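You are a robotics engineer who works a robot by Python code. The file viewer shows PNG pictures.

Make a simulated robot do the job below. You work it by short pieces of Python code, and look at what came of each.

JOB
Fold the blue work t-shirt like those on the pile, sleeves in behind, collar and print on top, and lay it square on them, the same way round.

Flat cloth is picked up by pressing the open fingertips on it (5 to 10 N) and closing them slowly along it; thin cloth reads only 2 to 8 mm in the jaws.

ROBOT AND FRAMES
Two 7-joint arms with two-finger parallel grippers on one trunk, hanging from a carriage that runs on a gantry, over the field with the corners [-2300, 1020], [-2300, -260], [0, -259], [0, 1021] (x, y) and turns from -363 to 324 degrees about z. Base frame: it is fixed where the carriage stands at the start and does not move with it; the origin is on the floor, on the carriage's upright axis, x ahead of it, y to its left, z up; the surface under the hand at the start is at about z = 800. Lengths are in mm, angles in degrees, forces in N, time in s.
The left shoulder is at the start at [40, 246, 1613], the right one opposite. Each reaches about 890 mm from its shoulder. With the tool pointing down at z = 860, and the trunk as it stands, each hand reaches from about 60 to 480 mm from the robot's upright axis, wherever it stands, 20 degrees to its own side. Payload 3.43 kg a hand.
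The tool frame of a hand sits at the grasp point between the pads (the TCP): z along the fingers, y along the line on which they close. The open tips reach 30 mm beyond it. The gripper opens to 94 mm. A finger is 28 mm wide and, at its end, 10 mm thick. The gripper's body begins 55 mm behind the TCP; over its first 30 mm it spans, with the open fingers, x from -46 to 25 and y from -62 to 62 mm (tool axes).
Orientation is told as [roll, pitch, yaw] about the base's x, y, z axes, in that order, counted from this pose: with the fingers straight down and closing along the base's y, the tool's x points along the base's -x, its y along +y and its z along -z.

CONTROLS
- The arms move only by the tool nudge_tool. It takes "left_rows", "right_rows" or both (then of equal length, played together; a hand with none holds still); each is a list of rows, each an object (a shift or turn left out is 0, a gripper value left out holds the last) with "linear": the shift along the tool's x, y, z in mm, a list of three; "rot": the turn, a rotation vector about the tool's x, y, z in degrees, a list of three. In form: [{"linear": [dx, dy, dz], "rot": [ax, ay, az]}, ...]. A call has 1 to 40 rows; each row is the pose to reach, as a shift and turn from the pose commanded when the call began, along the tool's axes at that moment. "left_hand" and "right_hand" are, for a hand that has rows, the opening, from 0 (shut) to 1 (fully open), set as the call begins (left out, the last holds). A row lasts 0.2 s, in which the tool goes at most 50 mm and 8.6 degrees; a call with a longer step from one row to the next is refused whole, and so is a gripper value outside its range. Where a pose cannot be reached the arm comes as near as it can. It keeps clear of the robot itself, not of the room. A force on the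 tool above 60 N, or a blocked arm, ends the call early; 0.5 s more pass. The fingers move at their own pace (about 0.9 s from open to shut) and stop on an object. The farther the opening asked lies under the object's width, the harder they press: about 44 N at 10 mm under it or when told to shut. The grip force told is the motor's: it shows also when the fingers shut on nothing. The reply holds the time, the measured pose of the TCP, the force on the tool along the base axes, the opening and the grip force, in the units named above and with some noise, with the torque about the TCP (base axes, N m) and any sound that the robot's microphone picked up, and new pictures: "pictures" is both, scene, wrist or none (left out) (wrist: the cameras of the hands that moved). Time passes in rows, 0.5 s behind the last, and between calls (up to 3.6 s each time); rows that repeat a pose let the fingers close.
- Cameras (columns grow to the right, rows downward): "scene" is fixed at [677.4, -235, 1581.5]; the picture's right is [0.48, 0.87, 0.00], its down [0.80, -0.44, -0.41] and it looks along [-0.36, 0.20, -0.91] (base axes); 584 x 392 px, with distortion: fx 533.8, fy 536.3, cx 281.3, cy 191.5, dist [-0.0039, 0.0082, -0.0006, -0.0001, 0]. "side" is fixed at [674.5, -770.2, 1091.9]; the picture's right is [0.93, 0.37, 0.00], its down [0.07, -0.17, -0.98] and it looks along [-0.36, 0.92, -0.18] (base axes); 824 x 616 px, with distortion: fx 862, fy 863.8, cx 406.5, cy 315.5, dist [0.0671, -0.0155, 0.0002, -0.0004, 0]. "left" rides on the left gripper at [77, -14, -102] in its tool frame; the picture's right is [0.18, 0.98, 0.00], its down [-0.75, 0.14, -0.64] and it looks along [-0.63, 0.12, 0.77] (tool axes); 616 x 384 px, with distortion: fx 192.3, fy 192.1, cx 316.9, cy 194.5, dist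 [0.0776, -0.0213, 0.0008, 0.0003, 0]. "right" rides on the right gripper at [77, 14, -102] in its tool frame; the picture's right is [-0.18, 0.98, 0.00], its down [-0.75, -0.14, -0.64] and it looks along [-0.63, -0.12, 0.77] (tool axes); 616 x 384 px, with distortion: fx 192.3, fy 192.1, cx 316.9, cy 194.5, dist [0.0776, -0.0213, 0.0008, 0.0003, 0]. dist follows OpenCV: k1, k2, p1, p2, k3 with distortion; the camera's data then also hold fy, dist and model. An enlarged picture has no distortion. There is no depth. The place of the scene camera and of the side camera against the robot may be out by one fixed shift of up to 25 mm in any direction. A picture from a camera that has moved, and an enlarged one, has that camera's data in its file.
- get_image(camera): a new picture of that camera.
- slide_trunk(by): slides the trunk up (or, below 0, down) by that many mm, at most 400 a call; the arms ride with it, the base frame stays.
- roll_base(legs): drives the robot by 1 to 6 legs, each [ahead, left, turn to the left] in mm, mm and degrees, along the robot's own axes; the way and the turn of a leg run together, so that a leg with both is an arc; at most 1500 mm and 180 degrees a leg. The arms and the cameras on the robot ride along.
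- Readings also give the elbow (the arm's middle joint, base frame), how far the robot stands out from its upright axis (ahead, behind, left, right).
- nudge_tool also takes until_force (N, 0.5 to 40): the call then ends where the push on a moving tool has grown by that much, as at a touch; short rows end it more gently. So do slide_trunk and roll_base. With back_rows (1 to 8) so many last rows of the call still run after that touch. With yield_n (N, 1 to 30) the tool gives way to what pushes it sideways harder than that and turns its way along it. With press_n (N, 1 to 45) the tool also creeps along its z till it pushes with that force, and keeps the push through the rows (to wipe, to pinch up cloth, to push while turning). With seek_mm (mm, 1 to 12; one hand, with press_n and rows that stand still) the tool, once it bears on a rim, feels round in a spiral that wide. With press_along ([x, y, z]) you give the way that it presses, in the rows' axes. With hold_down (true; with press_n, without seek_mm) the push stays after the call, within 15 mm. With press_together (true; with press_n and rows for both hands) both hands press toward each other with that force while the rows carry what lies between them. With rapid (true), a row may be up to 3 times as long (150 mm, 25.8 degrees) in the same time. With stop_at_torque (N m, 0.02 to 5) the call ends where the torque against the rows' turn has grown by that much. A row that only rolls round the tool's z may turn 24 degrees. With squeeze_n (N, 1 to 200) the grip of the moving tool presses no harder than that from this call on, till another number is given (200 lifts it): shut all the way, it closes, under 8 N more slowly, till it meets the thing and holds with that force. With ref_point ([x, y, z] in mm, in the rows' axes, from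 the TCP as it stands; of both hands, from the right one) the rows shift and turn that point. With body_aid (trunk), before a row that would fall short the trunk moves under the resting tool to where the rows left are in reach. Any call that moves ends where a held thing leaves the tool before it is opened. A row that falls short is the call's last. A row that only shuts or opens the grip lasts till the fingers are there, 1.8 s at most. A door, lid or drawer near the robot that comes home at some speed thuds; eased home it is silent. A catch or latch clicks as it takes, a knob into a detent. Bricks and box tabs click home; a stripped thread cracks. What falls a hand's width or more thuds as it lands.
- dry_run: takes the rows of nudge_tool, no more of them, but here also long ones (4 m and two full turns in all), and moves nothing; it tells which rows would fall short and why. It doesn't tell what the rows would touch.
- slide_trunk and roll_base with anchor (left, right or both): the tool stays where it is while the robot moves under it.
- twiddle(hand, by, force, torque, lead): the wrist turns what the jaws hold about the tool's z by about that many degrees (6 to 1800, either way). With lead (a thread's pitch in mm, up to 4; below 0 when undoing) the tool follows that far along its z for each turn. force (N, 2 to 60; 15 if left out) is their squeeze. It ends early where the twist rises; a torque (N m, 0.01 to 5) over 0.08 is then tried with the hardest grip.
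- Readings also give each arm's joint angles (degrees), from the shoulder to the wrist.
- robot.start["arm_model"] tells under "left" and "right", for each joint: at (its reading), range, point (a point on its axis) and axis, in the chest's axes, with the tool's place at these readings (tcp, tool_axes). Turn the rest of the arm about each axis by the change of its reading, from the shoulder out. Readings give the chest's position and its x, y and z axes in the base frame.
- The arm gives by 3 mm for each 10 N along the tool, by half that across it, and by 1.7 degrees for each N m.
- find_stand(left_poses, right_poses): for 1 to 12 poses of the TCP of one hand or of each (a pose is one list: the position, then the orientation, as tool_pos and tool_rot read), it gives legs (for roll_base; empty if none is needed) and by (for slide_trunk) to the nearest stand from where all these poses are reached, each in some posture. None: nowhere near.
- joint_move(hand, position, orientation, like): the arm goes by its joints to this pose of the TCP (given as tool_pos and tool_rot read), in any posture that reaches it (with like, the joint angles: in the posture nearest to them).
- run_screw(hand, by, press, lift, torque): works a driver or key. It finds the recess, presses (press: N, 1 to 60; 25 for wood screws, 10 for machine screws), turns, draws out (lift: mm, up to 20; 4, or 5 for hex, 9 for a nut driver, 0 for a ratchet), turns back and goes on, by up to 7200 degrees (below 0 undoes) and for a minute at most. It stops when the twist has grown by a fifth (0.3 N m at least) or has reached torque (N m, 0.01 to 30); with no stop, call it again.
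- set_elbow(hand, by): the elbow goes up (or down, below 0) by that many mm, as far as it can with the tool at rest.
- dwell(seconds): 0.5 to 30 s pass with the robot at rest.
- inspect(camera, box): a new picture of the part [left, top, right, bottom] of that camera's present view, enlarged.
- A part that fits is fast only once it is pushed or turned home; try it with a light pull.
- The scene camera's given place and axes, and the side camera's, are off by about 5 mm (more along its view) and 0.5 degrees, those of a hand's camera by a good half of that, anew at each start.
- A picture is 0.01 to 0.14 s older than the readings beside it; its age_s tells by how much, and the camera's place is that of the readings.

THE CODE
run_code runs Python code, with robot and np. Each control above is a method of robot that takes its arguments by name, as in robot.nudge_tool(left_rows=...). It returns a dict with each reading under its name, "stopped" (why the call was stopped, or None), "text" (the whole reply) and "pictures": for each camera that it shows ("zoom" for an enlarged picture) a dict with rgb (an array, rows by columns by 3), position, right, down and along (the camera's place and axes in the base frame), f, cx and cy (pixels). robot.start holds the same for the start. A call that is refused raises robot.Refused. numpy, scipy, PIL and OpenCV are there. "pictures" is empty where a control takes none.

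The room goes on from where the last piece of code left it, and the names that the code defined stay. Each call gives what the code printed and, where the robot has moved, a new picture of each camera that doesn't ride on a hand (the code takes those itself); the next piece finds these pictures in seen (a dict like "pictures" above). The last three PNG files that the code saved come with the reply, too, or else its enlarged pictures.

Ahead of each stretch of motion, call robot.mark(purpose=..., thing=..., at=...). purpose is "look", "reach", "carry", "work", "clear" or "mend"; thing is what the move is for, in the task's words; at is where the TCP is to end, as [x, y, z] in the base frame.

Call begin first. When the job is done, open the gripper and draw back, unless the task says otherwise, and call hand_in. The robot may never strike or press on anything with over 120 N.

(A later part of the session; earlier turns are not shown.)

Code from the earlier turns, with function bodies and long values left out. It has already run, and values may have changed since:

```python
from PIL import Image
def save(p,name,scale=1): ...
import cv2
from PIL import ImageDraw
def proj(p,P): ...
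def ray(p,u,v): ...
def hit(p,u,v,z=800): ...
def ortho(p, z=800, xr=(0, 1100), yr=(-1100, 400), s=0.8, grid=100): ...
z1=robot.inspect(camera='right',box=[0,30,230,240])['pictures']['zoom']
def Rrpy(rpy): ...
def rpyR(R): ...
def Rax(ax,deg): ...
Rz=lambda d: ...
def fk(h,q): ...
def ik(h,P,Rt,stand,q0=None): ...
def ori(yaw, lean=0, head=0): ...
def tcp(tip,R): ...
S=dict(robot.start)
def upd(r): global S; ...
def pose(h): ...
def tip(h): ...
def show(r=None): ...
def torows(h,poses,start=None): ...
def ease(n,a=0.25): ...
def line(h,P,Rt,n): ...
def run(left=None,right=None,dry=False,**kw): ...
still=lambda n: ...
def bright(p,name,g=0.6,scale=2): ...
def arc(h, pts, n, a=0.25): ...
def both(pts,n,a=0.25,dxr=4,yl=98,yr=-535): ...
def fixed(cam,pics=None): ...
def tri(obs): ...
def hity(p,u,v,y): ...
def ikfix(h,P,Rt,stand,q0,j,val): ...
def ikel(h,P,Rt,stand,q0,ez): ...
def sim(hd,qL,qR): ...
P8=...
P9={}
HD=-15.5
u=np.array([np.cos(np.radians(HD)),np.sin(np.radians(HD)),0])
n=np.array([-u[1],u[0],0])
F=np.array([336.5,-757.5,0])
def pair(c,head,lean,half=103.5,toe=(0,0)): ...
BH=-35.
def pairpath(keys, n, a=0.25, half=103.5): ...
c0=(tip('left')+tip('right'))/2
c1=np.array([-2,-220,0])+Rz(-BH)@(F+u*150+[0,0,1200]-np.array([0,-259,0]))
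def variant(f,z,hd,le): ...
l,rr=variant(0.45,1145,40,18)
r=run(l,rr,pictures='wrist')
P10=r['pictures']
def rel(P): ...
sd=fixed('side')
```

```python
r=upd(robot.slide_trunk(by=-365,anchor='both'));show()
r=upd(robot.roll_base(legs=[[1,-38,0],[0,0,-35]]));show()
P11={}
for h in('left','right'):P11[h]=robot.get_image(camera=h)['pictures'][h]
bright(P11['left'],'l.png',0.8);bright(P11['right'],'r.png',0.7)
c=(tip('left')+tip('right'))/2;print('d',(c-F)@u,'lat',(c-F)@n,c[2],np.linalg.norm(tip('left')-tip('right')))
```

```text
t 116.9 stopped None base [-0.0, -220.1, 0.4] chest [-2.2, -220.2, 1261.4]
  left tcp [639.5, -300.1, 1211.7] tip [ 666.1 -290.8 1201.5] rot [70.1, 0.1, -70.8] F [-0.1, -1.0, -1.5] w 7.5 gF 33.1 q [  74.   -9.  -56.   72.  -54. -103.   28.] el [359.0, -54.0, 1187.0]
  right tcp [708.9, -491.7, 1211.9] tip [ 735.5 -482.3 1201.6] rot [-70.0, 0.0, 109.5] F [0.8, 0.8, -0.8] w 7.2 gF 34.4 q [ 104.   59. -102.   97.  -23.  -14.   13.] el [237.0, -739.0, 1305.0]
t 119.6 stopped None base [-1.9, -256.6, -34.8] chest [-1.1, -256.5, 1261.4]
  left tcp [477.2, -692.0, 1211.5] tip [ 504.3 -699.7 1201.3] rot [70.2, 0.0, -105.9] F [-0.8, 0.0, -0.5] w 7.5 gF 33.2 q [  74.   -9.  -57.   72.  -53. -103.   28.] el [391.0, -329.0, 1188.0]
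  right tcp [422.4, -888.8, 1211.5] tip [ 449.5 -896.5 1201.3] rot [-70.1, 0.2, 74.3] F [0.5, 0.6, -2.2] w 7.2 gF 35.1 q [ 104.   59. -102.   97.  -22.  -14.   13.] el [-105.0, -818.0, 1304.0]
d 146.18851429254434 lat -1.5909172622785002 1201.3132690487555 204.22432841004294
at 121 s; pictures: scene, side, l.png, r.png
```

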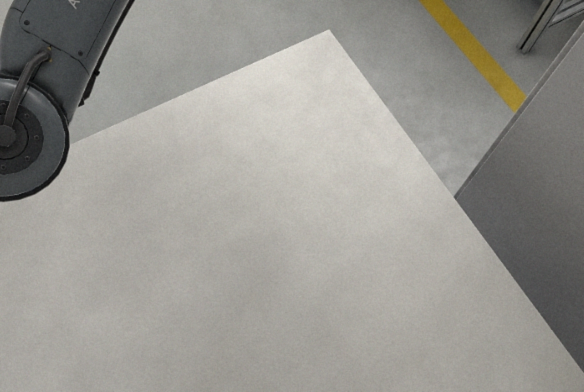

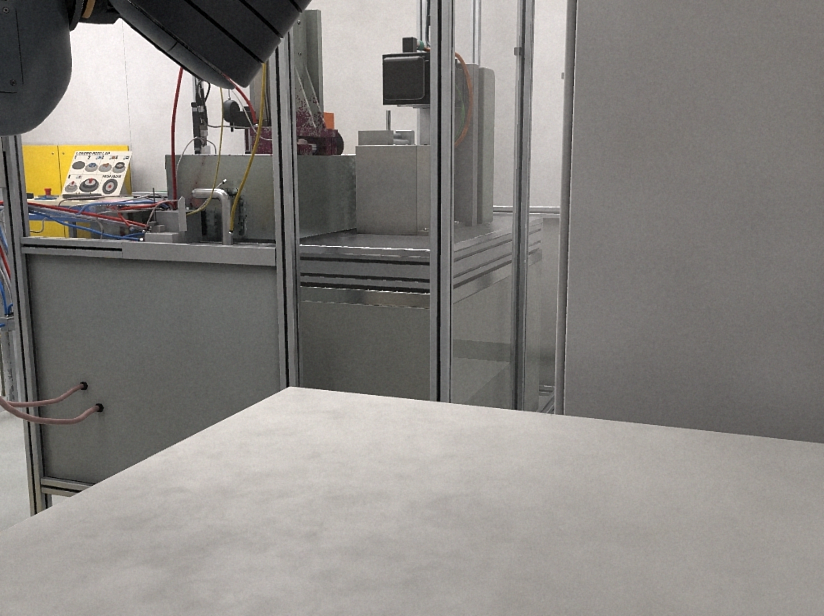

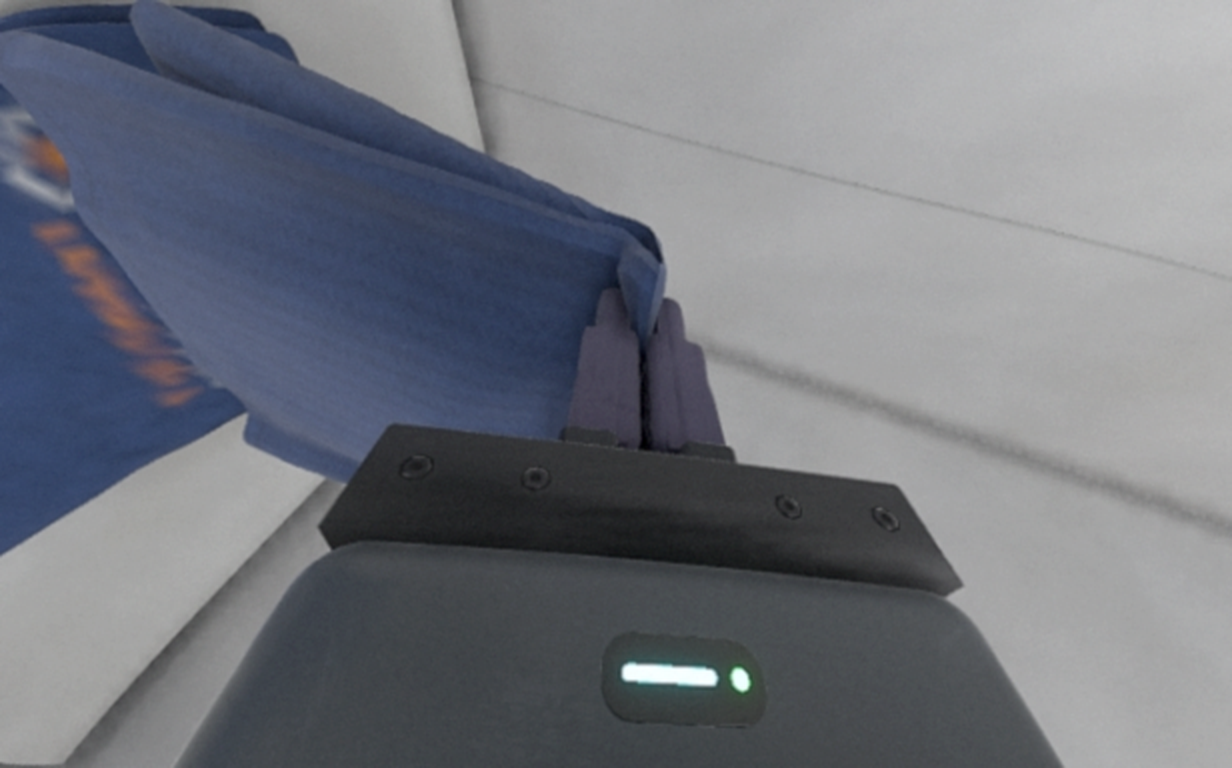

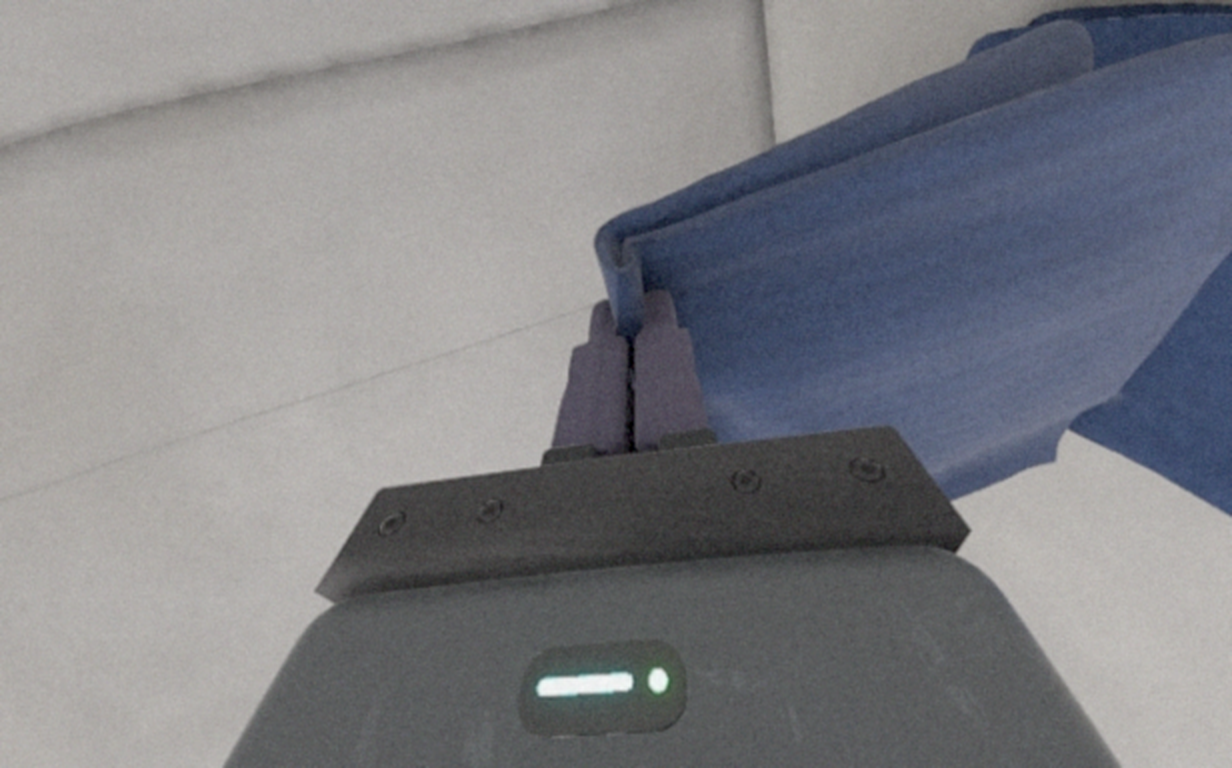

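```python
def orthoP(p,z=849,dr=(-100,450),lr=(-250,250),s=1.6,g=0.7):
    W=int((lr[1]-lr[0])*s);H=int((dr[1]-dr[0])*s)
    Lt=lr[1]-(np.arange(W)+.5)/s;D=dr[1]-(np.arange(H)+.5)/s
    DD,LL=np.meshgrid(D,Lt,indexing='ij')
    P=F+DD[...,None]*u+LL[...,None]*n+np.array([0,0,z])
    uv=np.nan_to_num(proj(p,P),nan=-10).astype(np.float32)
    im=cv2.remap(p['rgb'],uv[...,0],uv[...,1],cv2.INTER_CUBIC);im=Image.fromarray((255*(im/255.)**g).astype(np.uint8))
    d=ImageDraw.Draw(im,'RGBA')
    for x in range(dr[0],dr[1]+1,50):
        r_=(dr[1]-x)*s;d.line([(0,r_),(W,r_)],fill=(255,255,0,60));d.text((2,r_+1),str(x),fill=(255,0,0,255))
    for y in range(lr[0],lr[1]+1,50):
        c_=(lr[1]-y)*s;d.line([(c_,0),(c_,H)],fill=(255,255,0,60));d.text((c_+2,2),str(y),fill=(255,0,0,255))
    return im
def hcat(ims):
    W=sum(i.width for i in ims);o=Image.new('RGB',(W,ims[0].height));x=0
    for i in ims:o.paste(i,(x,0));x+=i.width
    return o
hcat([orthoP(P11['left'],s=1.3),orthoP(P11['right'],s=1.3)]).save('o1.png')
hcat([orthoP(z1,s=1.3),orthoP(P9['left'],s=1.3)]).save('o2.png')
def PP(d,z,lat=0): return F+u*d+n*lat+np.array([0,0,z])
c=(tip('left')+tip('right'))/2
keys=[(c,HD,70,0,0),(PP(290,1192),HD,78,-3,-2),(PP(360,1176),HD,82,-7,-4),(PP(345,1154),HD,81,-6,-3),(PP(308,1138),HD,79,-4,-2),(PP(250,1108),HD,75,-1,0),(PP(170,1045),HD,70,0,0)]
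l,rr=pairpath(keys,30,a=0.15,half=103)
d=run(l,rr,dry=True)
```

```text
every row is in reach
at 122 s; pictures: scene, side, o1.png, o2.png
```

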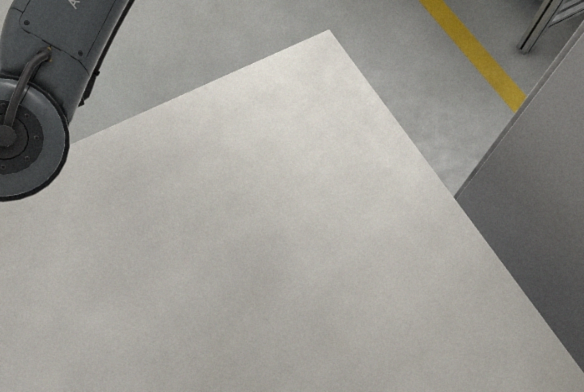

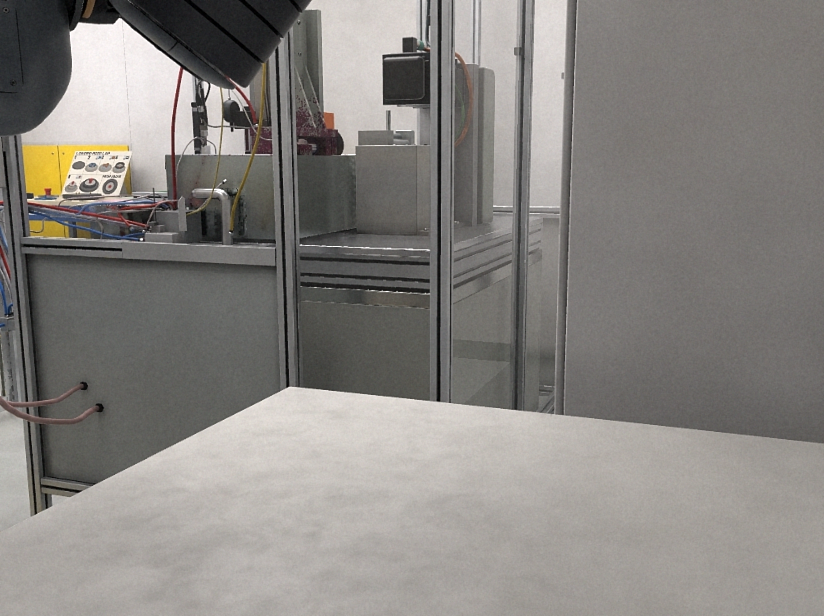

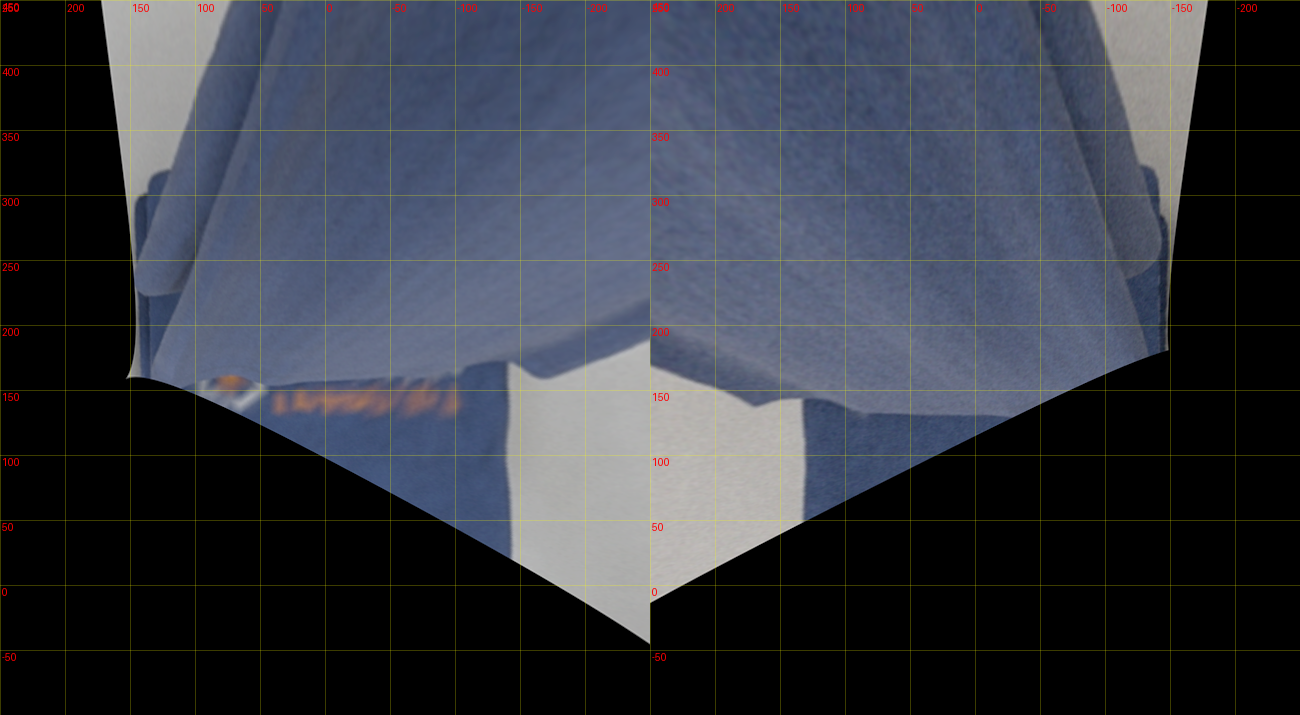

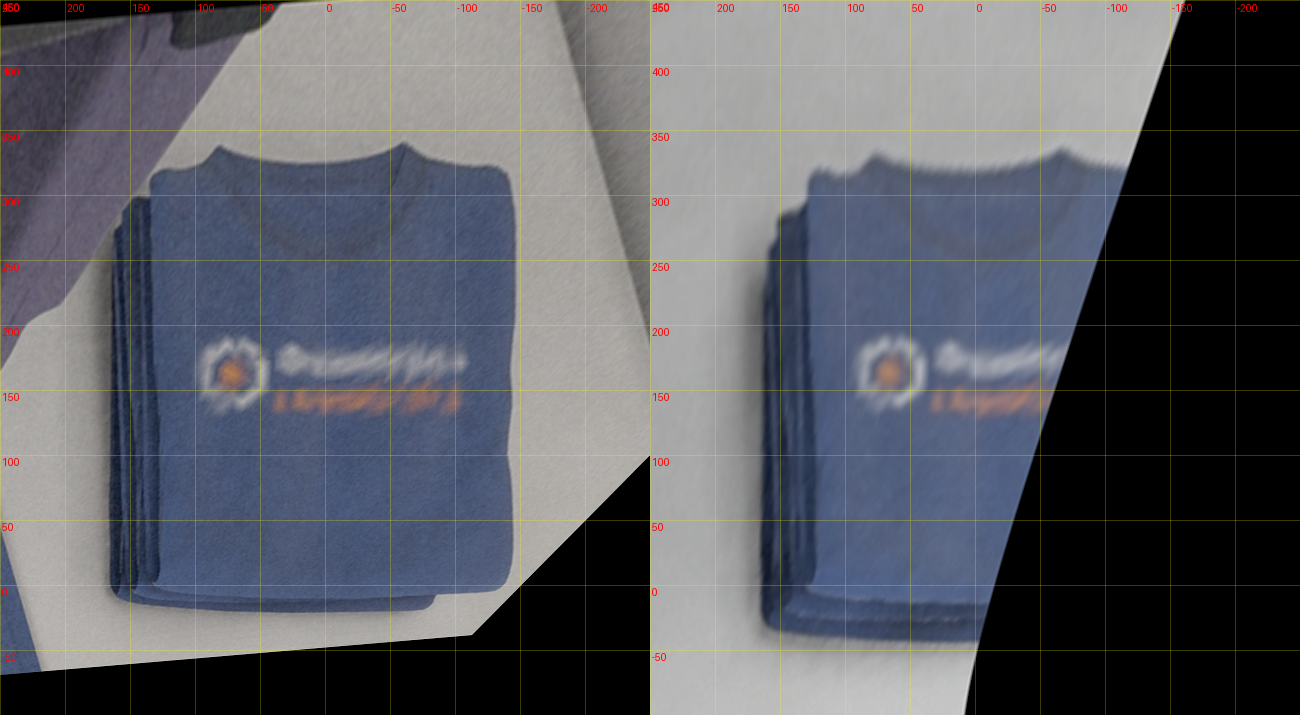

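```python
LAT=-4
keys=[(c,HD,70,0,0),(PP(290,1192,LAT),HD,78,-3,-2),(PP(360,1176,LAT),HD,82,-7,-4),(PP(347,1154,LAT),HD,81,-6,-3),(PP(310,1137,LAT),HD,79,-4,-2),(PP(250,1105,LAT),HD,75,-1,0),(PP(170,1040,LAT),HD,70,0,0)]
l,rr=pairpath(keys,32,a=0.15,half=103)
d=run(l,rr,dry=True)
if 'every row' in d['text']:
    r=run(l,rr,pictures='wrist');show()
    P12=r['pictures']
    bright(P12['left'],'l.png',0.8);bright(P12['right'],'r.png',0.7)
    hcat([orthoP(P12['left'],s=1.3),orthoP(P12['right'],s=1.3)]).save('o1.png')
```

```text
every row is in reach
t 129.4 stopped None base [-2.0, -256.6, -34.8] chest [-0.4, -256.1, 1261.6]
  left tcp [499.7, -700.1, 1049.9] tip [ 526.9 -707.6 1039.8] rot [70.3, 0.0, -105.5] F [0.3, -0.1, 0.2] w 7.5 gF 33.3 q [ 73.  -5. -83.  65. -36. -89.  36.] el [400.0, -313.0, 1166.0]
  right tcp [444.7, -898.3, 1050.4] tip [ 471.9 -905.7 1040.1] rot [-69.9, 0.0, 74.7] F [-1.3, 1.7, -1.8] w 7.2 gF 34.4 q [  86.   53. -106.   87.   -1.  -14.    4.] el [-67.0, -817.0, 1237.0]
at 130 s; pictures: scene, side, l.png, r.png, o1.png
```

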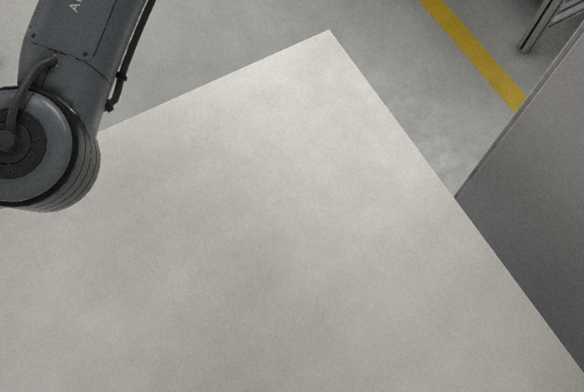

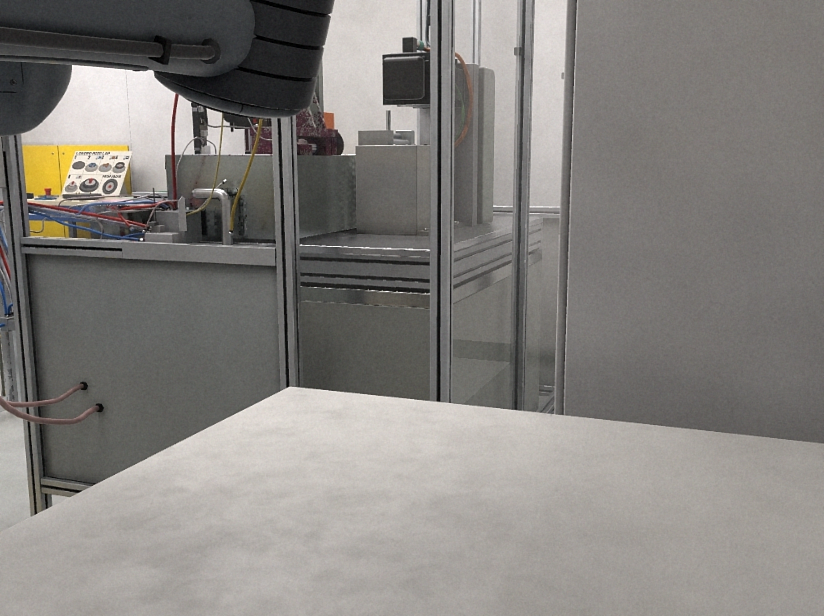

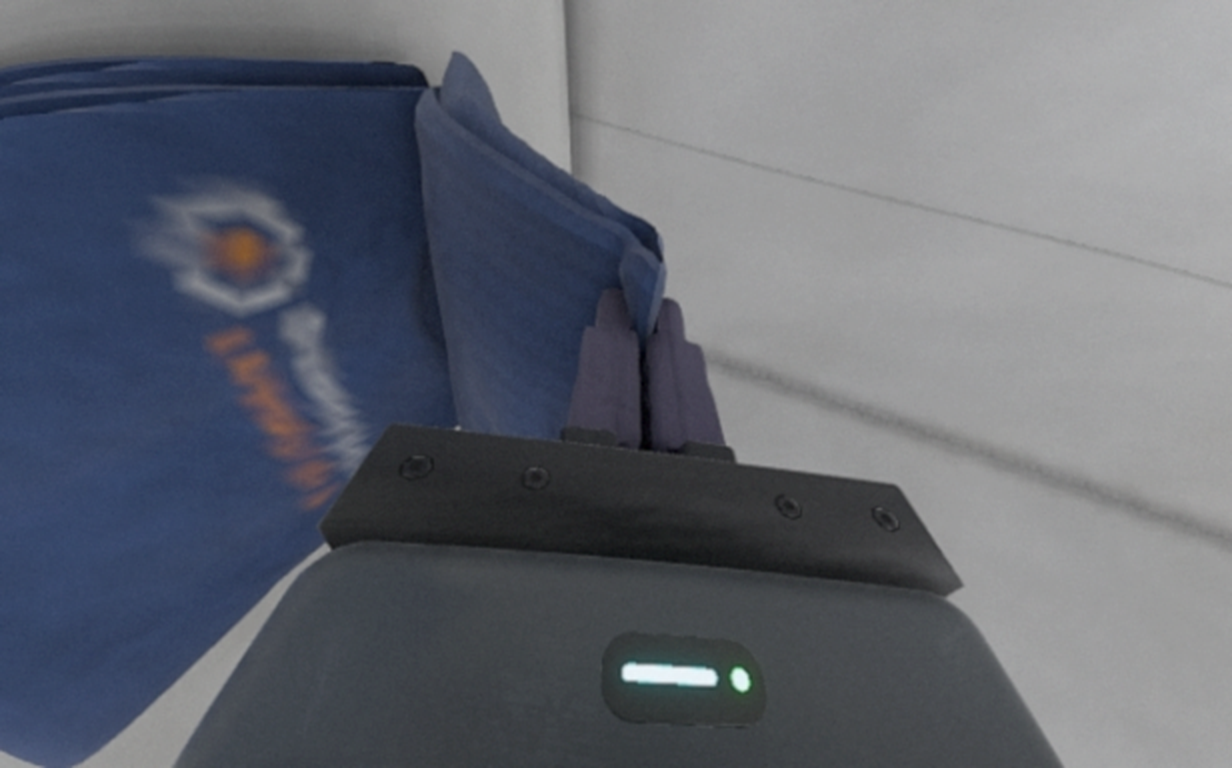

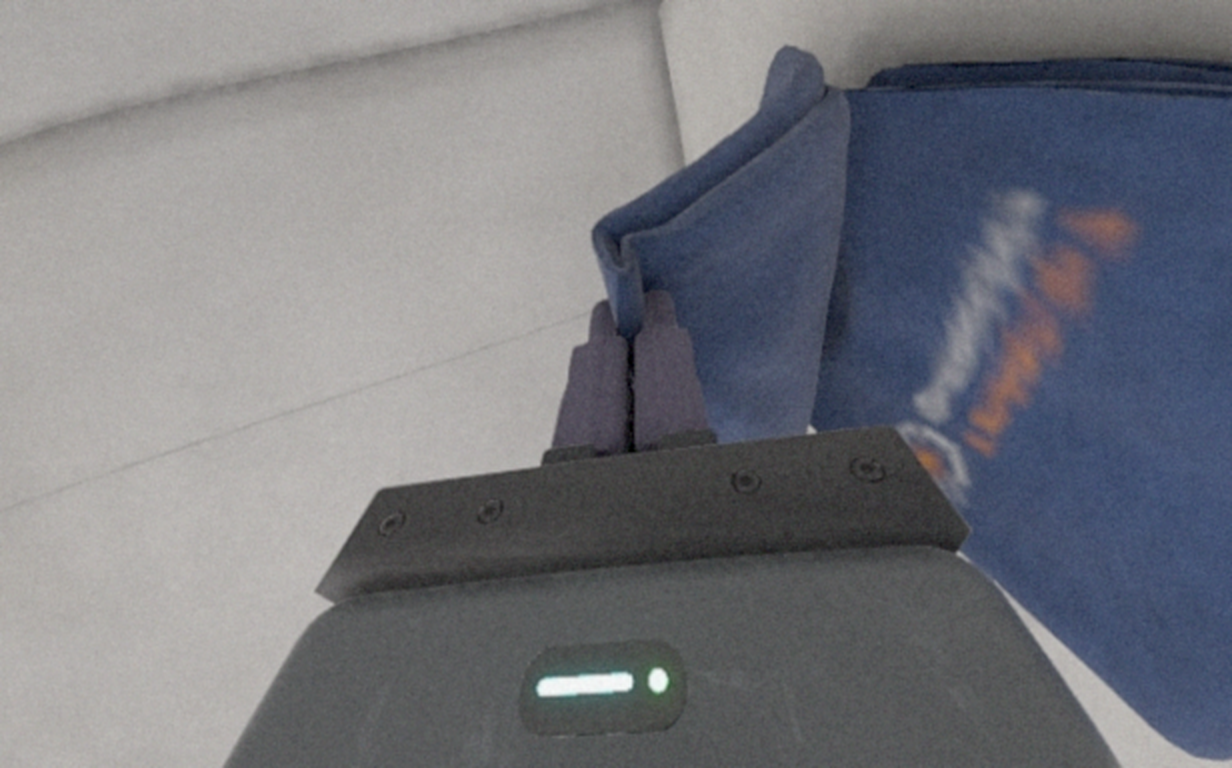

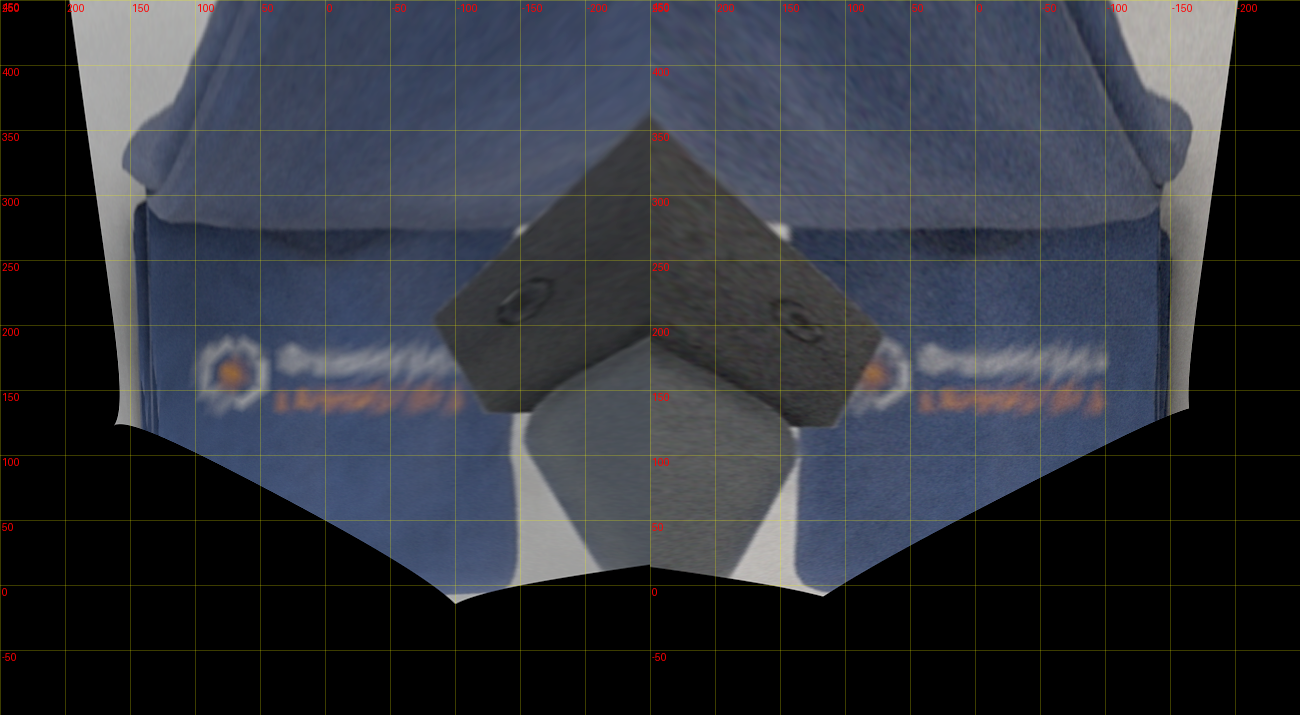

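```python
c=(tip('left')+tip('right'))/2;LAT=-3
keys=[(c,HD,70,0,0),(PP(100,968,LAT),HD,68,0,0),(PP(50,910,LAT),HD,66,0,0),(PP(22,873,LAT),HD,65,0,0)]
l,rr=pairpath(keys,16,a=0.25,half=103)
d=run(l,rr,dry=True)
if 'every row' in d['text']:
    r=run(l,rr,pictures='wrist');show()
    P13=r['pictures']
    bright(P13['left'],'l.png',0.8);bright(P13['right'],'r.png',0.7)
    hcat([orthoP(P13['left'],z=862,s=1.3),orthoP(P13['right'],z=862,s=1.3)]).save('o1.png')
```

```text
every row is in reach
t 133.0 stopped None base [-1.9, -256.6, -34.8] chest [-0.2, -256.4, 1261.6]
  left tcp [357.7, -659.9, 886.7] tip [ 383.9 -667.   874. ] rot [65.0, 0.2, -105.3] F [0.6, -1.4, 1.4] w 7.5 gF 32.7 q [ 57. -11. -96.  67. -29. -97.  44.] el [340.0, -314.0, 1081.0]
  right tcp [304.5, -857.6, 885.6] tip [ 330.7 -865.   873.1] rot [-65.3, 0.0, 74.2] F [0.7, 1.0, -0.9] w 7.2 gF 34.7 q [  71.   63. -117.   97.   21.  -16.   -8.] el [-141.0, -812.0, 1190.0]
at 133 s; pictures: scene, side, l.png, r.png, o1.png
```

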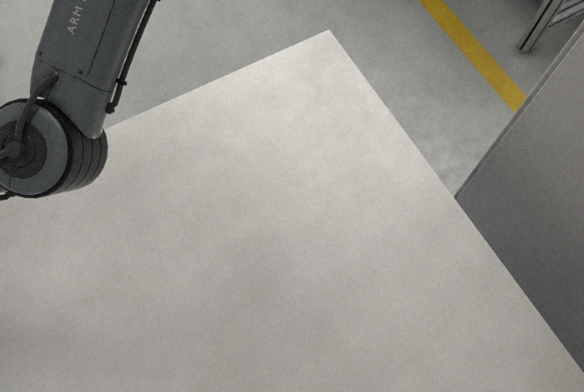

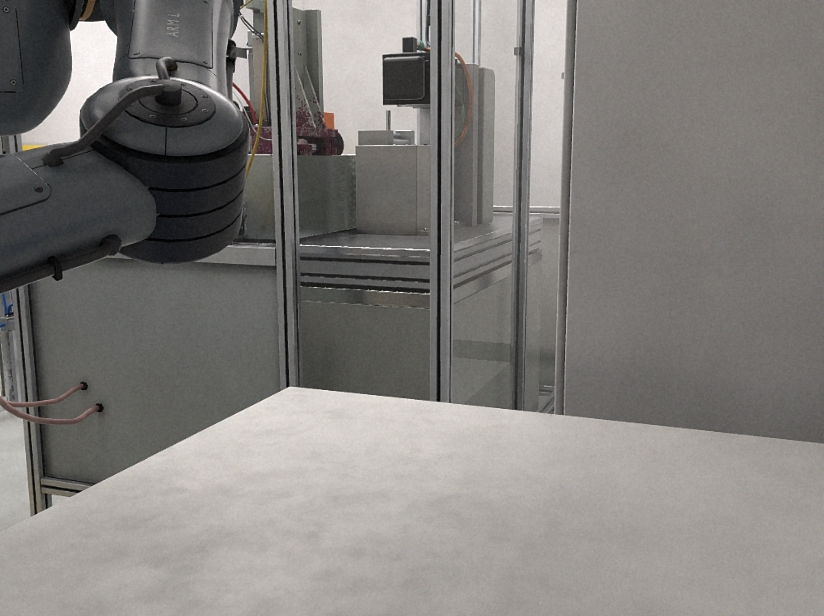

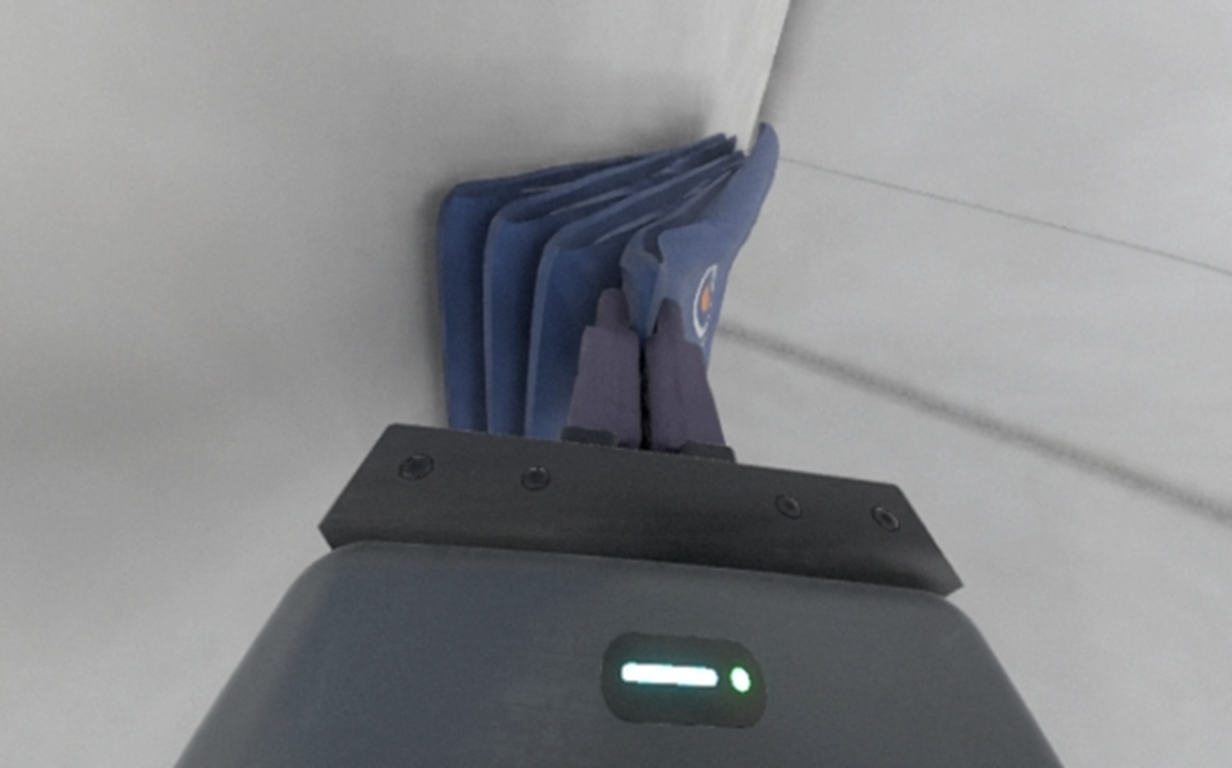

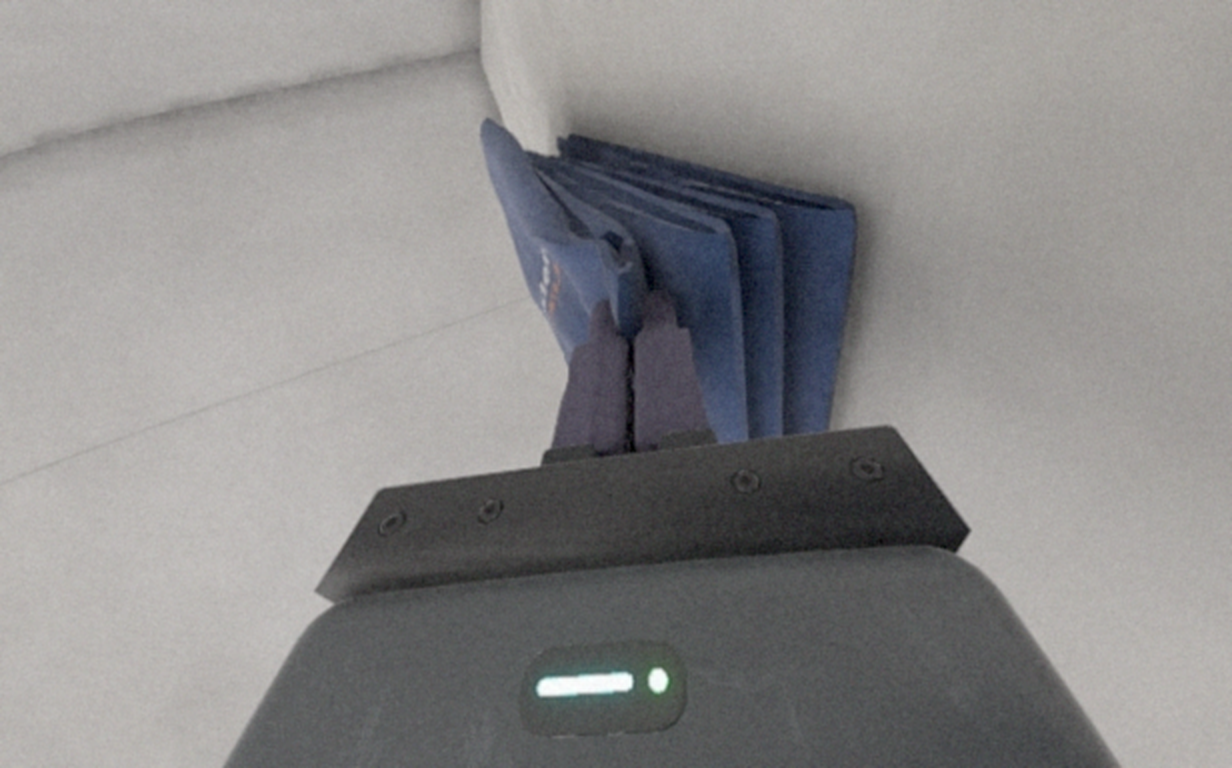

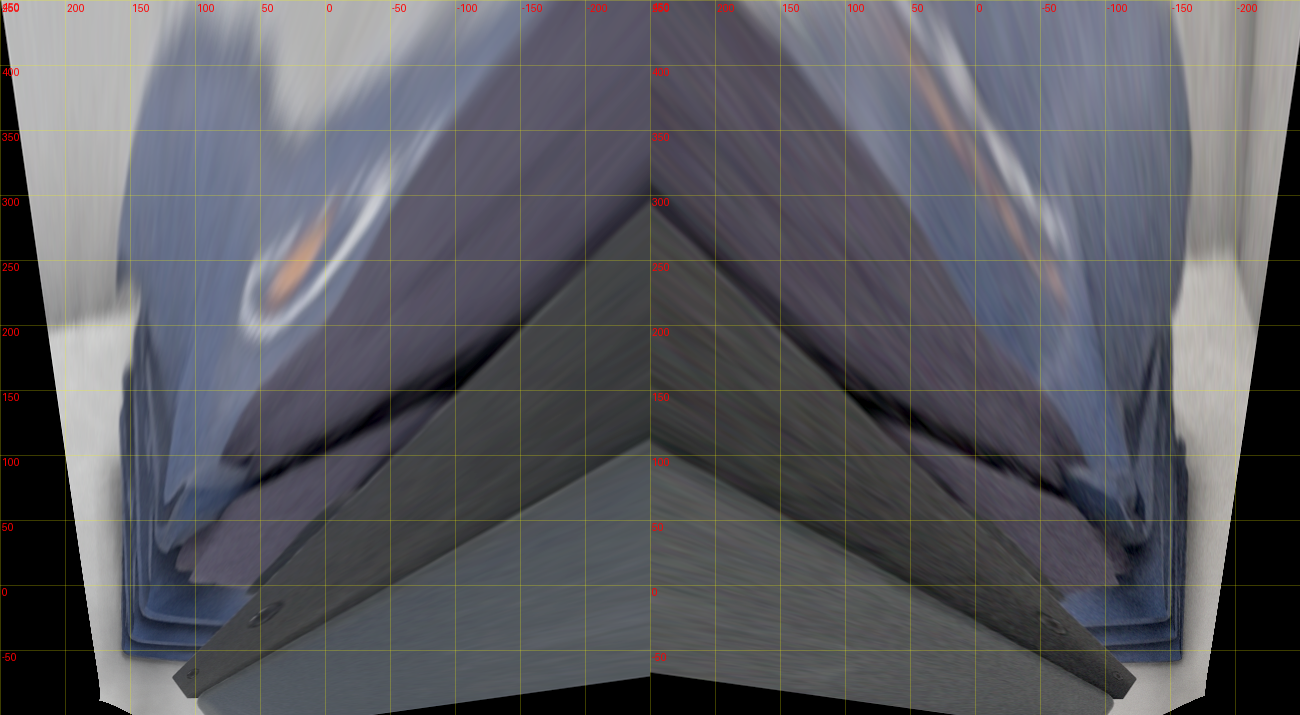

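```python
a=robot.inspect(camera='left',box=[200,45,410,215])['pictures']['zoom']
b=robot.inspect(camera='right',box=[225,45,440,215])['pictures']['zoom']
def upright(p,name,k,g=0.65):
    im=(255*(p['rgb']/255.)**g).astype(np.uint8);im=Image.fromarray(np.rot90(im,k).copy());im=im.resize((im.width*2,im.height*2),Image.LANCZOS);im.save(name)
upright(a,'z1.png',1);upright(b,'z2.png',-1)
def pf(P): d=np.array(P)-F;return np.array([d@u,d@n,d[2]])
def hitlat(p,uu,vv,lat):
    d=ray(p,uu,vv);o=np.array(p['position']);a_=pf(o);b_=pf(o+d)-a_;return a_+b_*(lat-a_[1])/b_[1]
def hitd(p,uu,vv,dd):
    d=ray(p,uu,vv);o=np.array(p['position']);a_=pf(o);b_=pf(o+d)-a_;return a_+b_*(dd-a_[0])/b_[0]
print('left shoulder',hitd(P13['left'],768/2,124/2,310),'right shoulder',hitd(P13['right'],487/2,120/2,310))
print('pile near corners',hitlat(P13['left'],548/2,243/2,134),hitlat(P13['right'],728/2,228/2,-141))
print('my fold corners',hitlat(P13['left'],640/2,262/2,132),hitlat(P13['right'],625/2,268/2,-138))
```

```text
left shoulder [310.  156.2 855.7] right shoulder [ 310.  -165.7  864.9]
pile near corners [ -8.  134.  853.1] [  -5.4 -141.   848.5]
my fold corners [  7.1 132.  876.5] [   1.1 -138.   879.3]
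at 133 s; pictures: z1.png, z2.png
```

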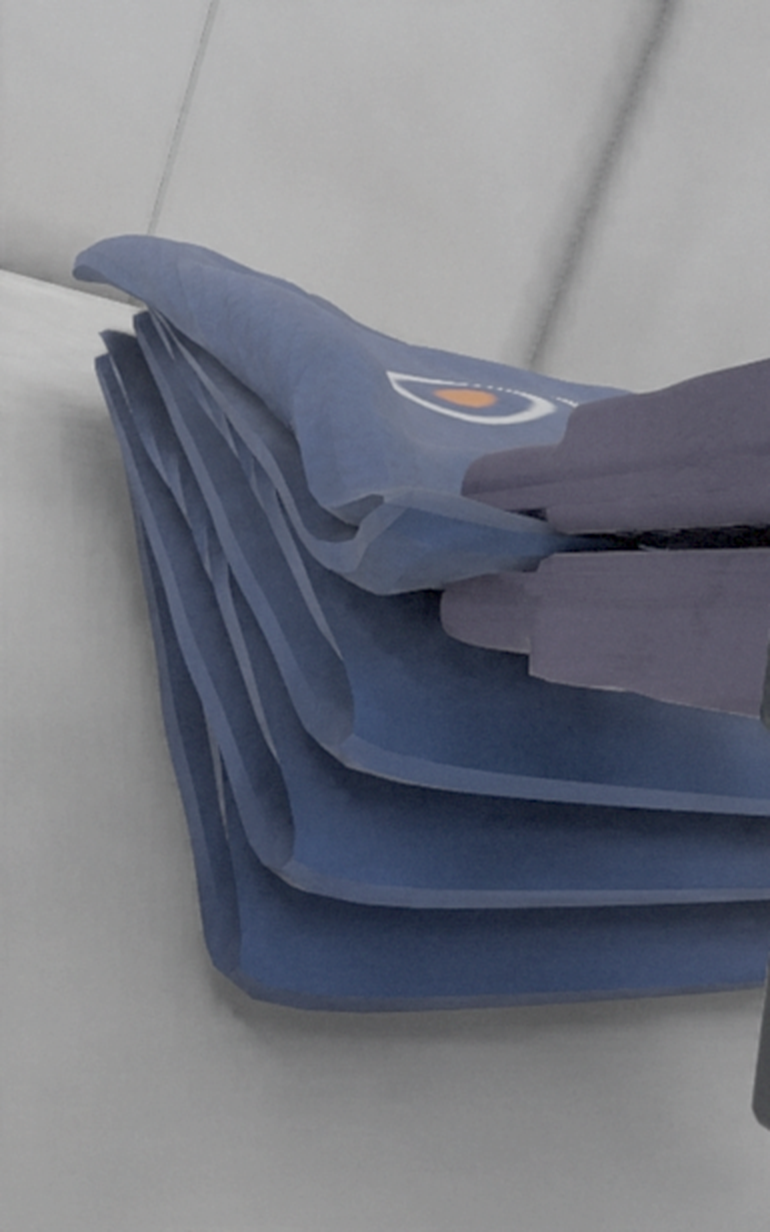

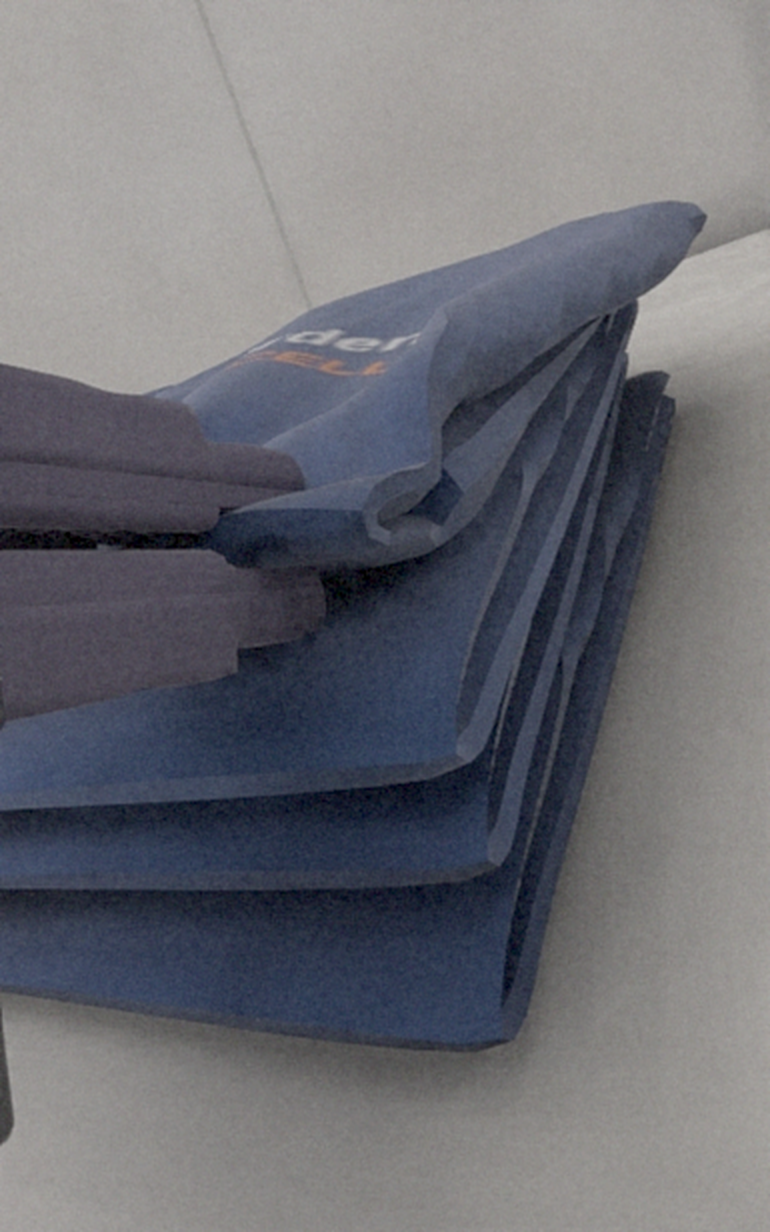

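```python
c=(tip('left')+tip('right'))/2
l,rr=pairpath([(c,HD,65,0,0),(PP(16,872,LAT),HD,66,0,0)],3,half=103)
r=run(l,rr)
robot.mark(purpose='clear',thing='folded blue t-shirt on the pile',at=PP(-20,1100).tolist())
rows=still(3)+[dict(linear=[0,0,-z]) for z in(7,20,36,50)]
r=upd(robot.nudge_tool(left_rows=rows,right_rows=rows,left_hand=0.22,right_hand=0.22,squeeze_n=200));show()
c=(tip('left')+tip('right'))/2
l,rr=pairpath([(c,HD,66,0,0),(PP(-35,960,LAT),HD,55,0,0),(PP(0,1080,LAT),HD,38,0,0)],12,half=103)
d=run(l,rr,dry=True)
if 'every row' in d['text']:
    r=run(l,rr,pictures='wrist');show()
    P14=r['pictures']
    bright(P14['left'],'l.png',0.8);bright(P14['right'],'r.png',0.7)
    hcat([orthoP(P14['left'],z=865,s=1.3),orthoP(P14['right'],z=865,s=1.3)]).save('o1.png')
```

```text
t 137.4 stopped stopped in row 7 (right hand): the arm was blocked (forearm on something outside); the commanded pose is now the measured one base [-1.4, -256.6, -34.8] chest [0.2, -256.3, 1261.6]
  left tcp [329.8, -650.3, 896.2] tip [ 356.2 -657.7  884. ] rot [66.0, 0.0, -105.6] F [-0.9, -0.3, -0.4] w 20.5 gF 0.0 q [  56.  -12.  -96.   71.  -29. -102.   44.] el [336.0, -311.0, 1075.0]
  right tcp [291.0, -847.6, 910.1] tip [ 317.7 -854.6  898.4] rot [-67.1, -0.1, 75.2] F [1.0, 2.3, -0.8] w 20.2 gF 0.0 q [  72.   68. -116.  103.   22.  -16.  -10.] el [-165.0, -810.0, 1199.0]
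left hand would fall short: row 6, 7, 8, 9, 10, 11, 12 (row 6: the arm would meet the robot's body; short by 22.0 mm and 3.0 degrees; another posture of the arm reaches the last pose; with body_aid the robot looks for a place from which the rows are in reach)
at 138 s; pictures: scene, side
```

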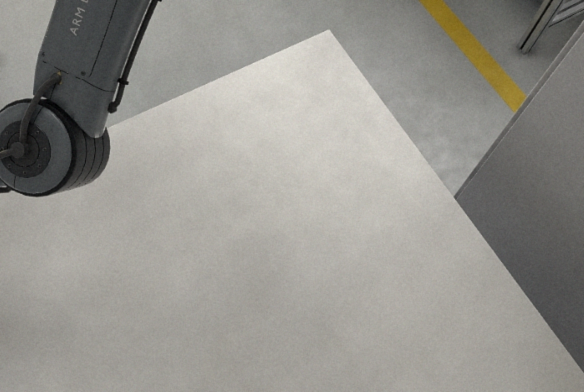

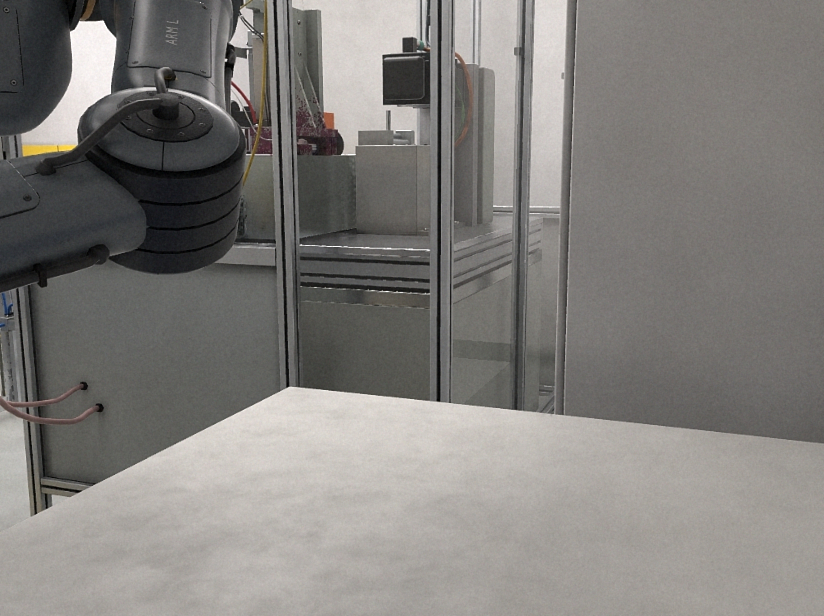

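```python
print(r['text'])
print('cabinet top corner',tri([(P8['right'],1207/2,580/2),(P9['right'],1113/2,498/2)]))
for k,v in dict(corner=(1113,498),edge=(1232,478),front=(1010,600)).items():
    print(k,[hit(P9['right'],v[0]/2,v[1]/2,z).round() for z in(950,1000,1050)])
q=S['right_joint angles'];p,R,pts=fk('right',q);Rb=Rz(-35)
print([(Rb@x+np.array(S['chest position'])).round() for x in pts])
P15={}
for h in('left','right'):P15[h]=robot.get_image(camera=h)['pictures'][h]
bright(P15['left'],'l.png',0.8);bright(P15['right'],'r.png',0.7)
```

```text
time_s: 137.4
left_tool_pos: [329.8, -650.3, 896.2]
left_tool_rot: [66.0, 0.0, -105.6]
left_contact_force: [-0.9, -0.3, -0.4]
left_moment: [0.4, -0.28, 0.3]
left_grip_width: 20.5
left_gripper_force: 0.0
left_joint angles: [55.5, -11.5, -95.5, 70.9, -29.0, -102.5, 44.3]
left_elbow: [336.0, -311.0, 1075.0]
right_tool_pos: [291.0, -847.6, 910.1]
right_tool_rot: [-67.1, -0.1, 75.2]
right_contact_force: [1.0, 2.3, -0.8]
right_moment: [-0.17, 0.34, -0.4]
right_grip_width: 20.2
right_gripper_force: 0.0
right_joint angles: [71.5, 67.5, -116.3, 102.7, 21.6, -15.7, -10.5]
right_elbow: [-165.0, -810.0, 1199.0]
left joints allow a turn about the tool's z of: [40.0, -210.0]
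right joints allow a turn about the tool's z of: [190.0, -170.0]
the right forearm leant on something, up to 38 N
trunk travel left (down, up): [-415.0, 366.0]
robot x, y, heading: [-1.4, -256.6, -34.8]
stands out: [620.0, 90.0, 310.0, 620.0]
chest position: [0.2, -256.3, 1261.6]
chest axes: [[0.8186, -0.5744, 0.0001], [0.5744, 0.8186, 0.0], [-0.0001, 0.0, 1.0]]
stops so far: 1
stopped in row 7 (right hand): the arm was blocked (forearm on something outside); the commanded pose is now the measured one
cabinet top corner [  16.2 -699.8  971.2]
corner [array([ -22., -733.,  950.]), array([  65., -651., 1000.]), array([ 152., -569., 1050.])]
edge [array([  -3., -849.,  950.]), array([  81., -748., 1000.]), array([ 166., -647., 1050.])]
front [array([-324., -728.,  950.]), array([-188., -646., 1000.]), array([ -52., -565., 1050.])]
[array([ -66., -421., 1262.]), array([-108., -481., 1262.]), array([-132., -579., 1249.]), array([-164., -811., 1199.]), array([  48., -805., 1010.]), array([ 122., -803.,  984.]), array([ 171., -816.,  963.])]
at 138 s; pictures: l.png, r.png
```

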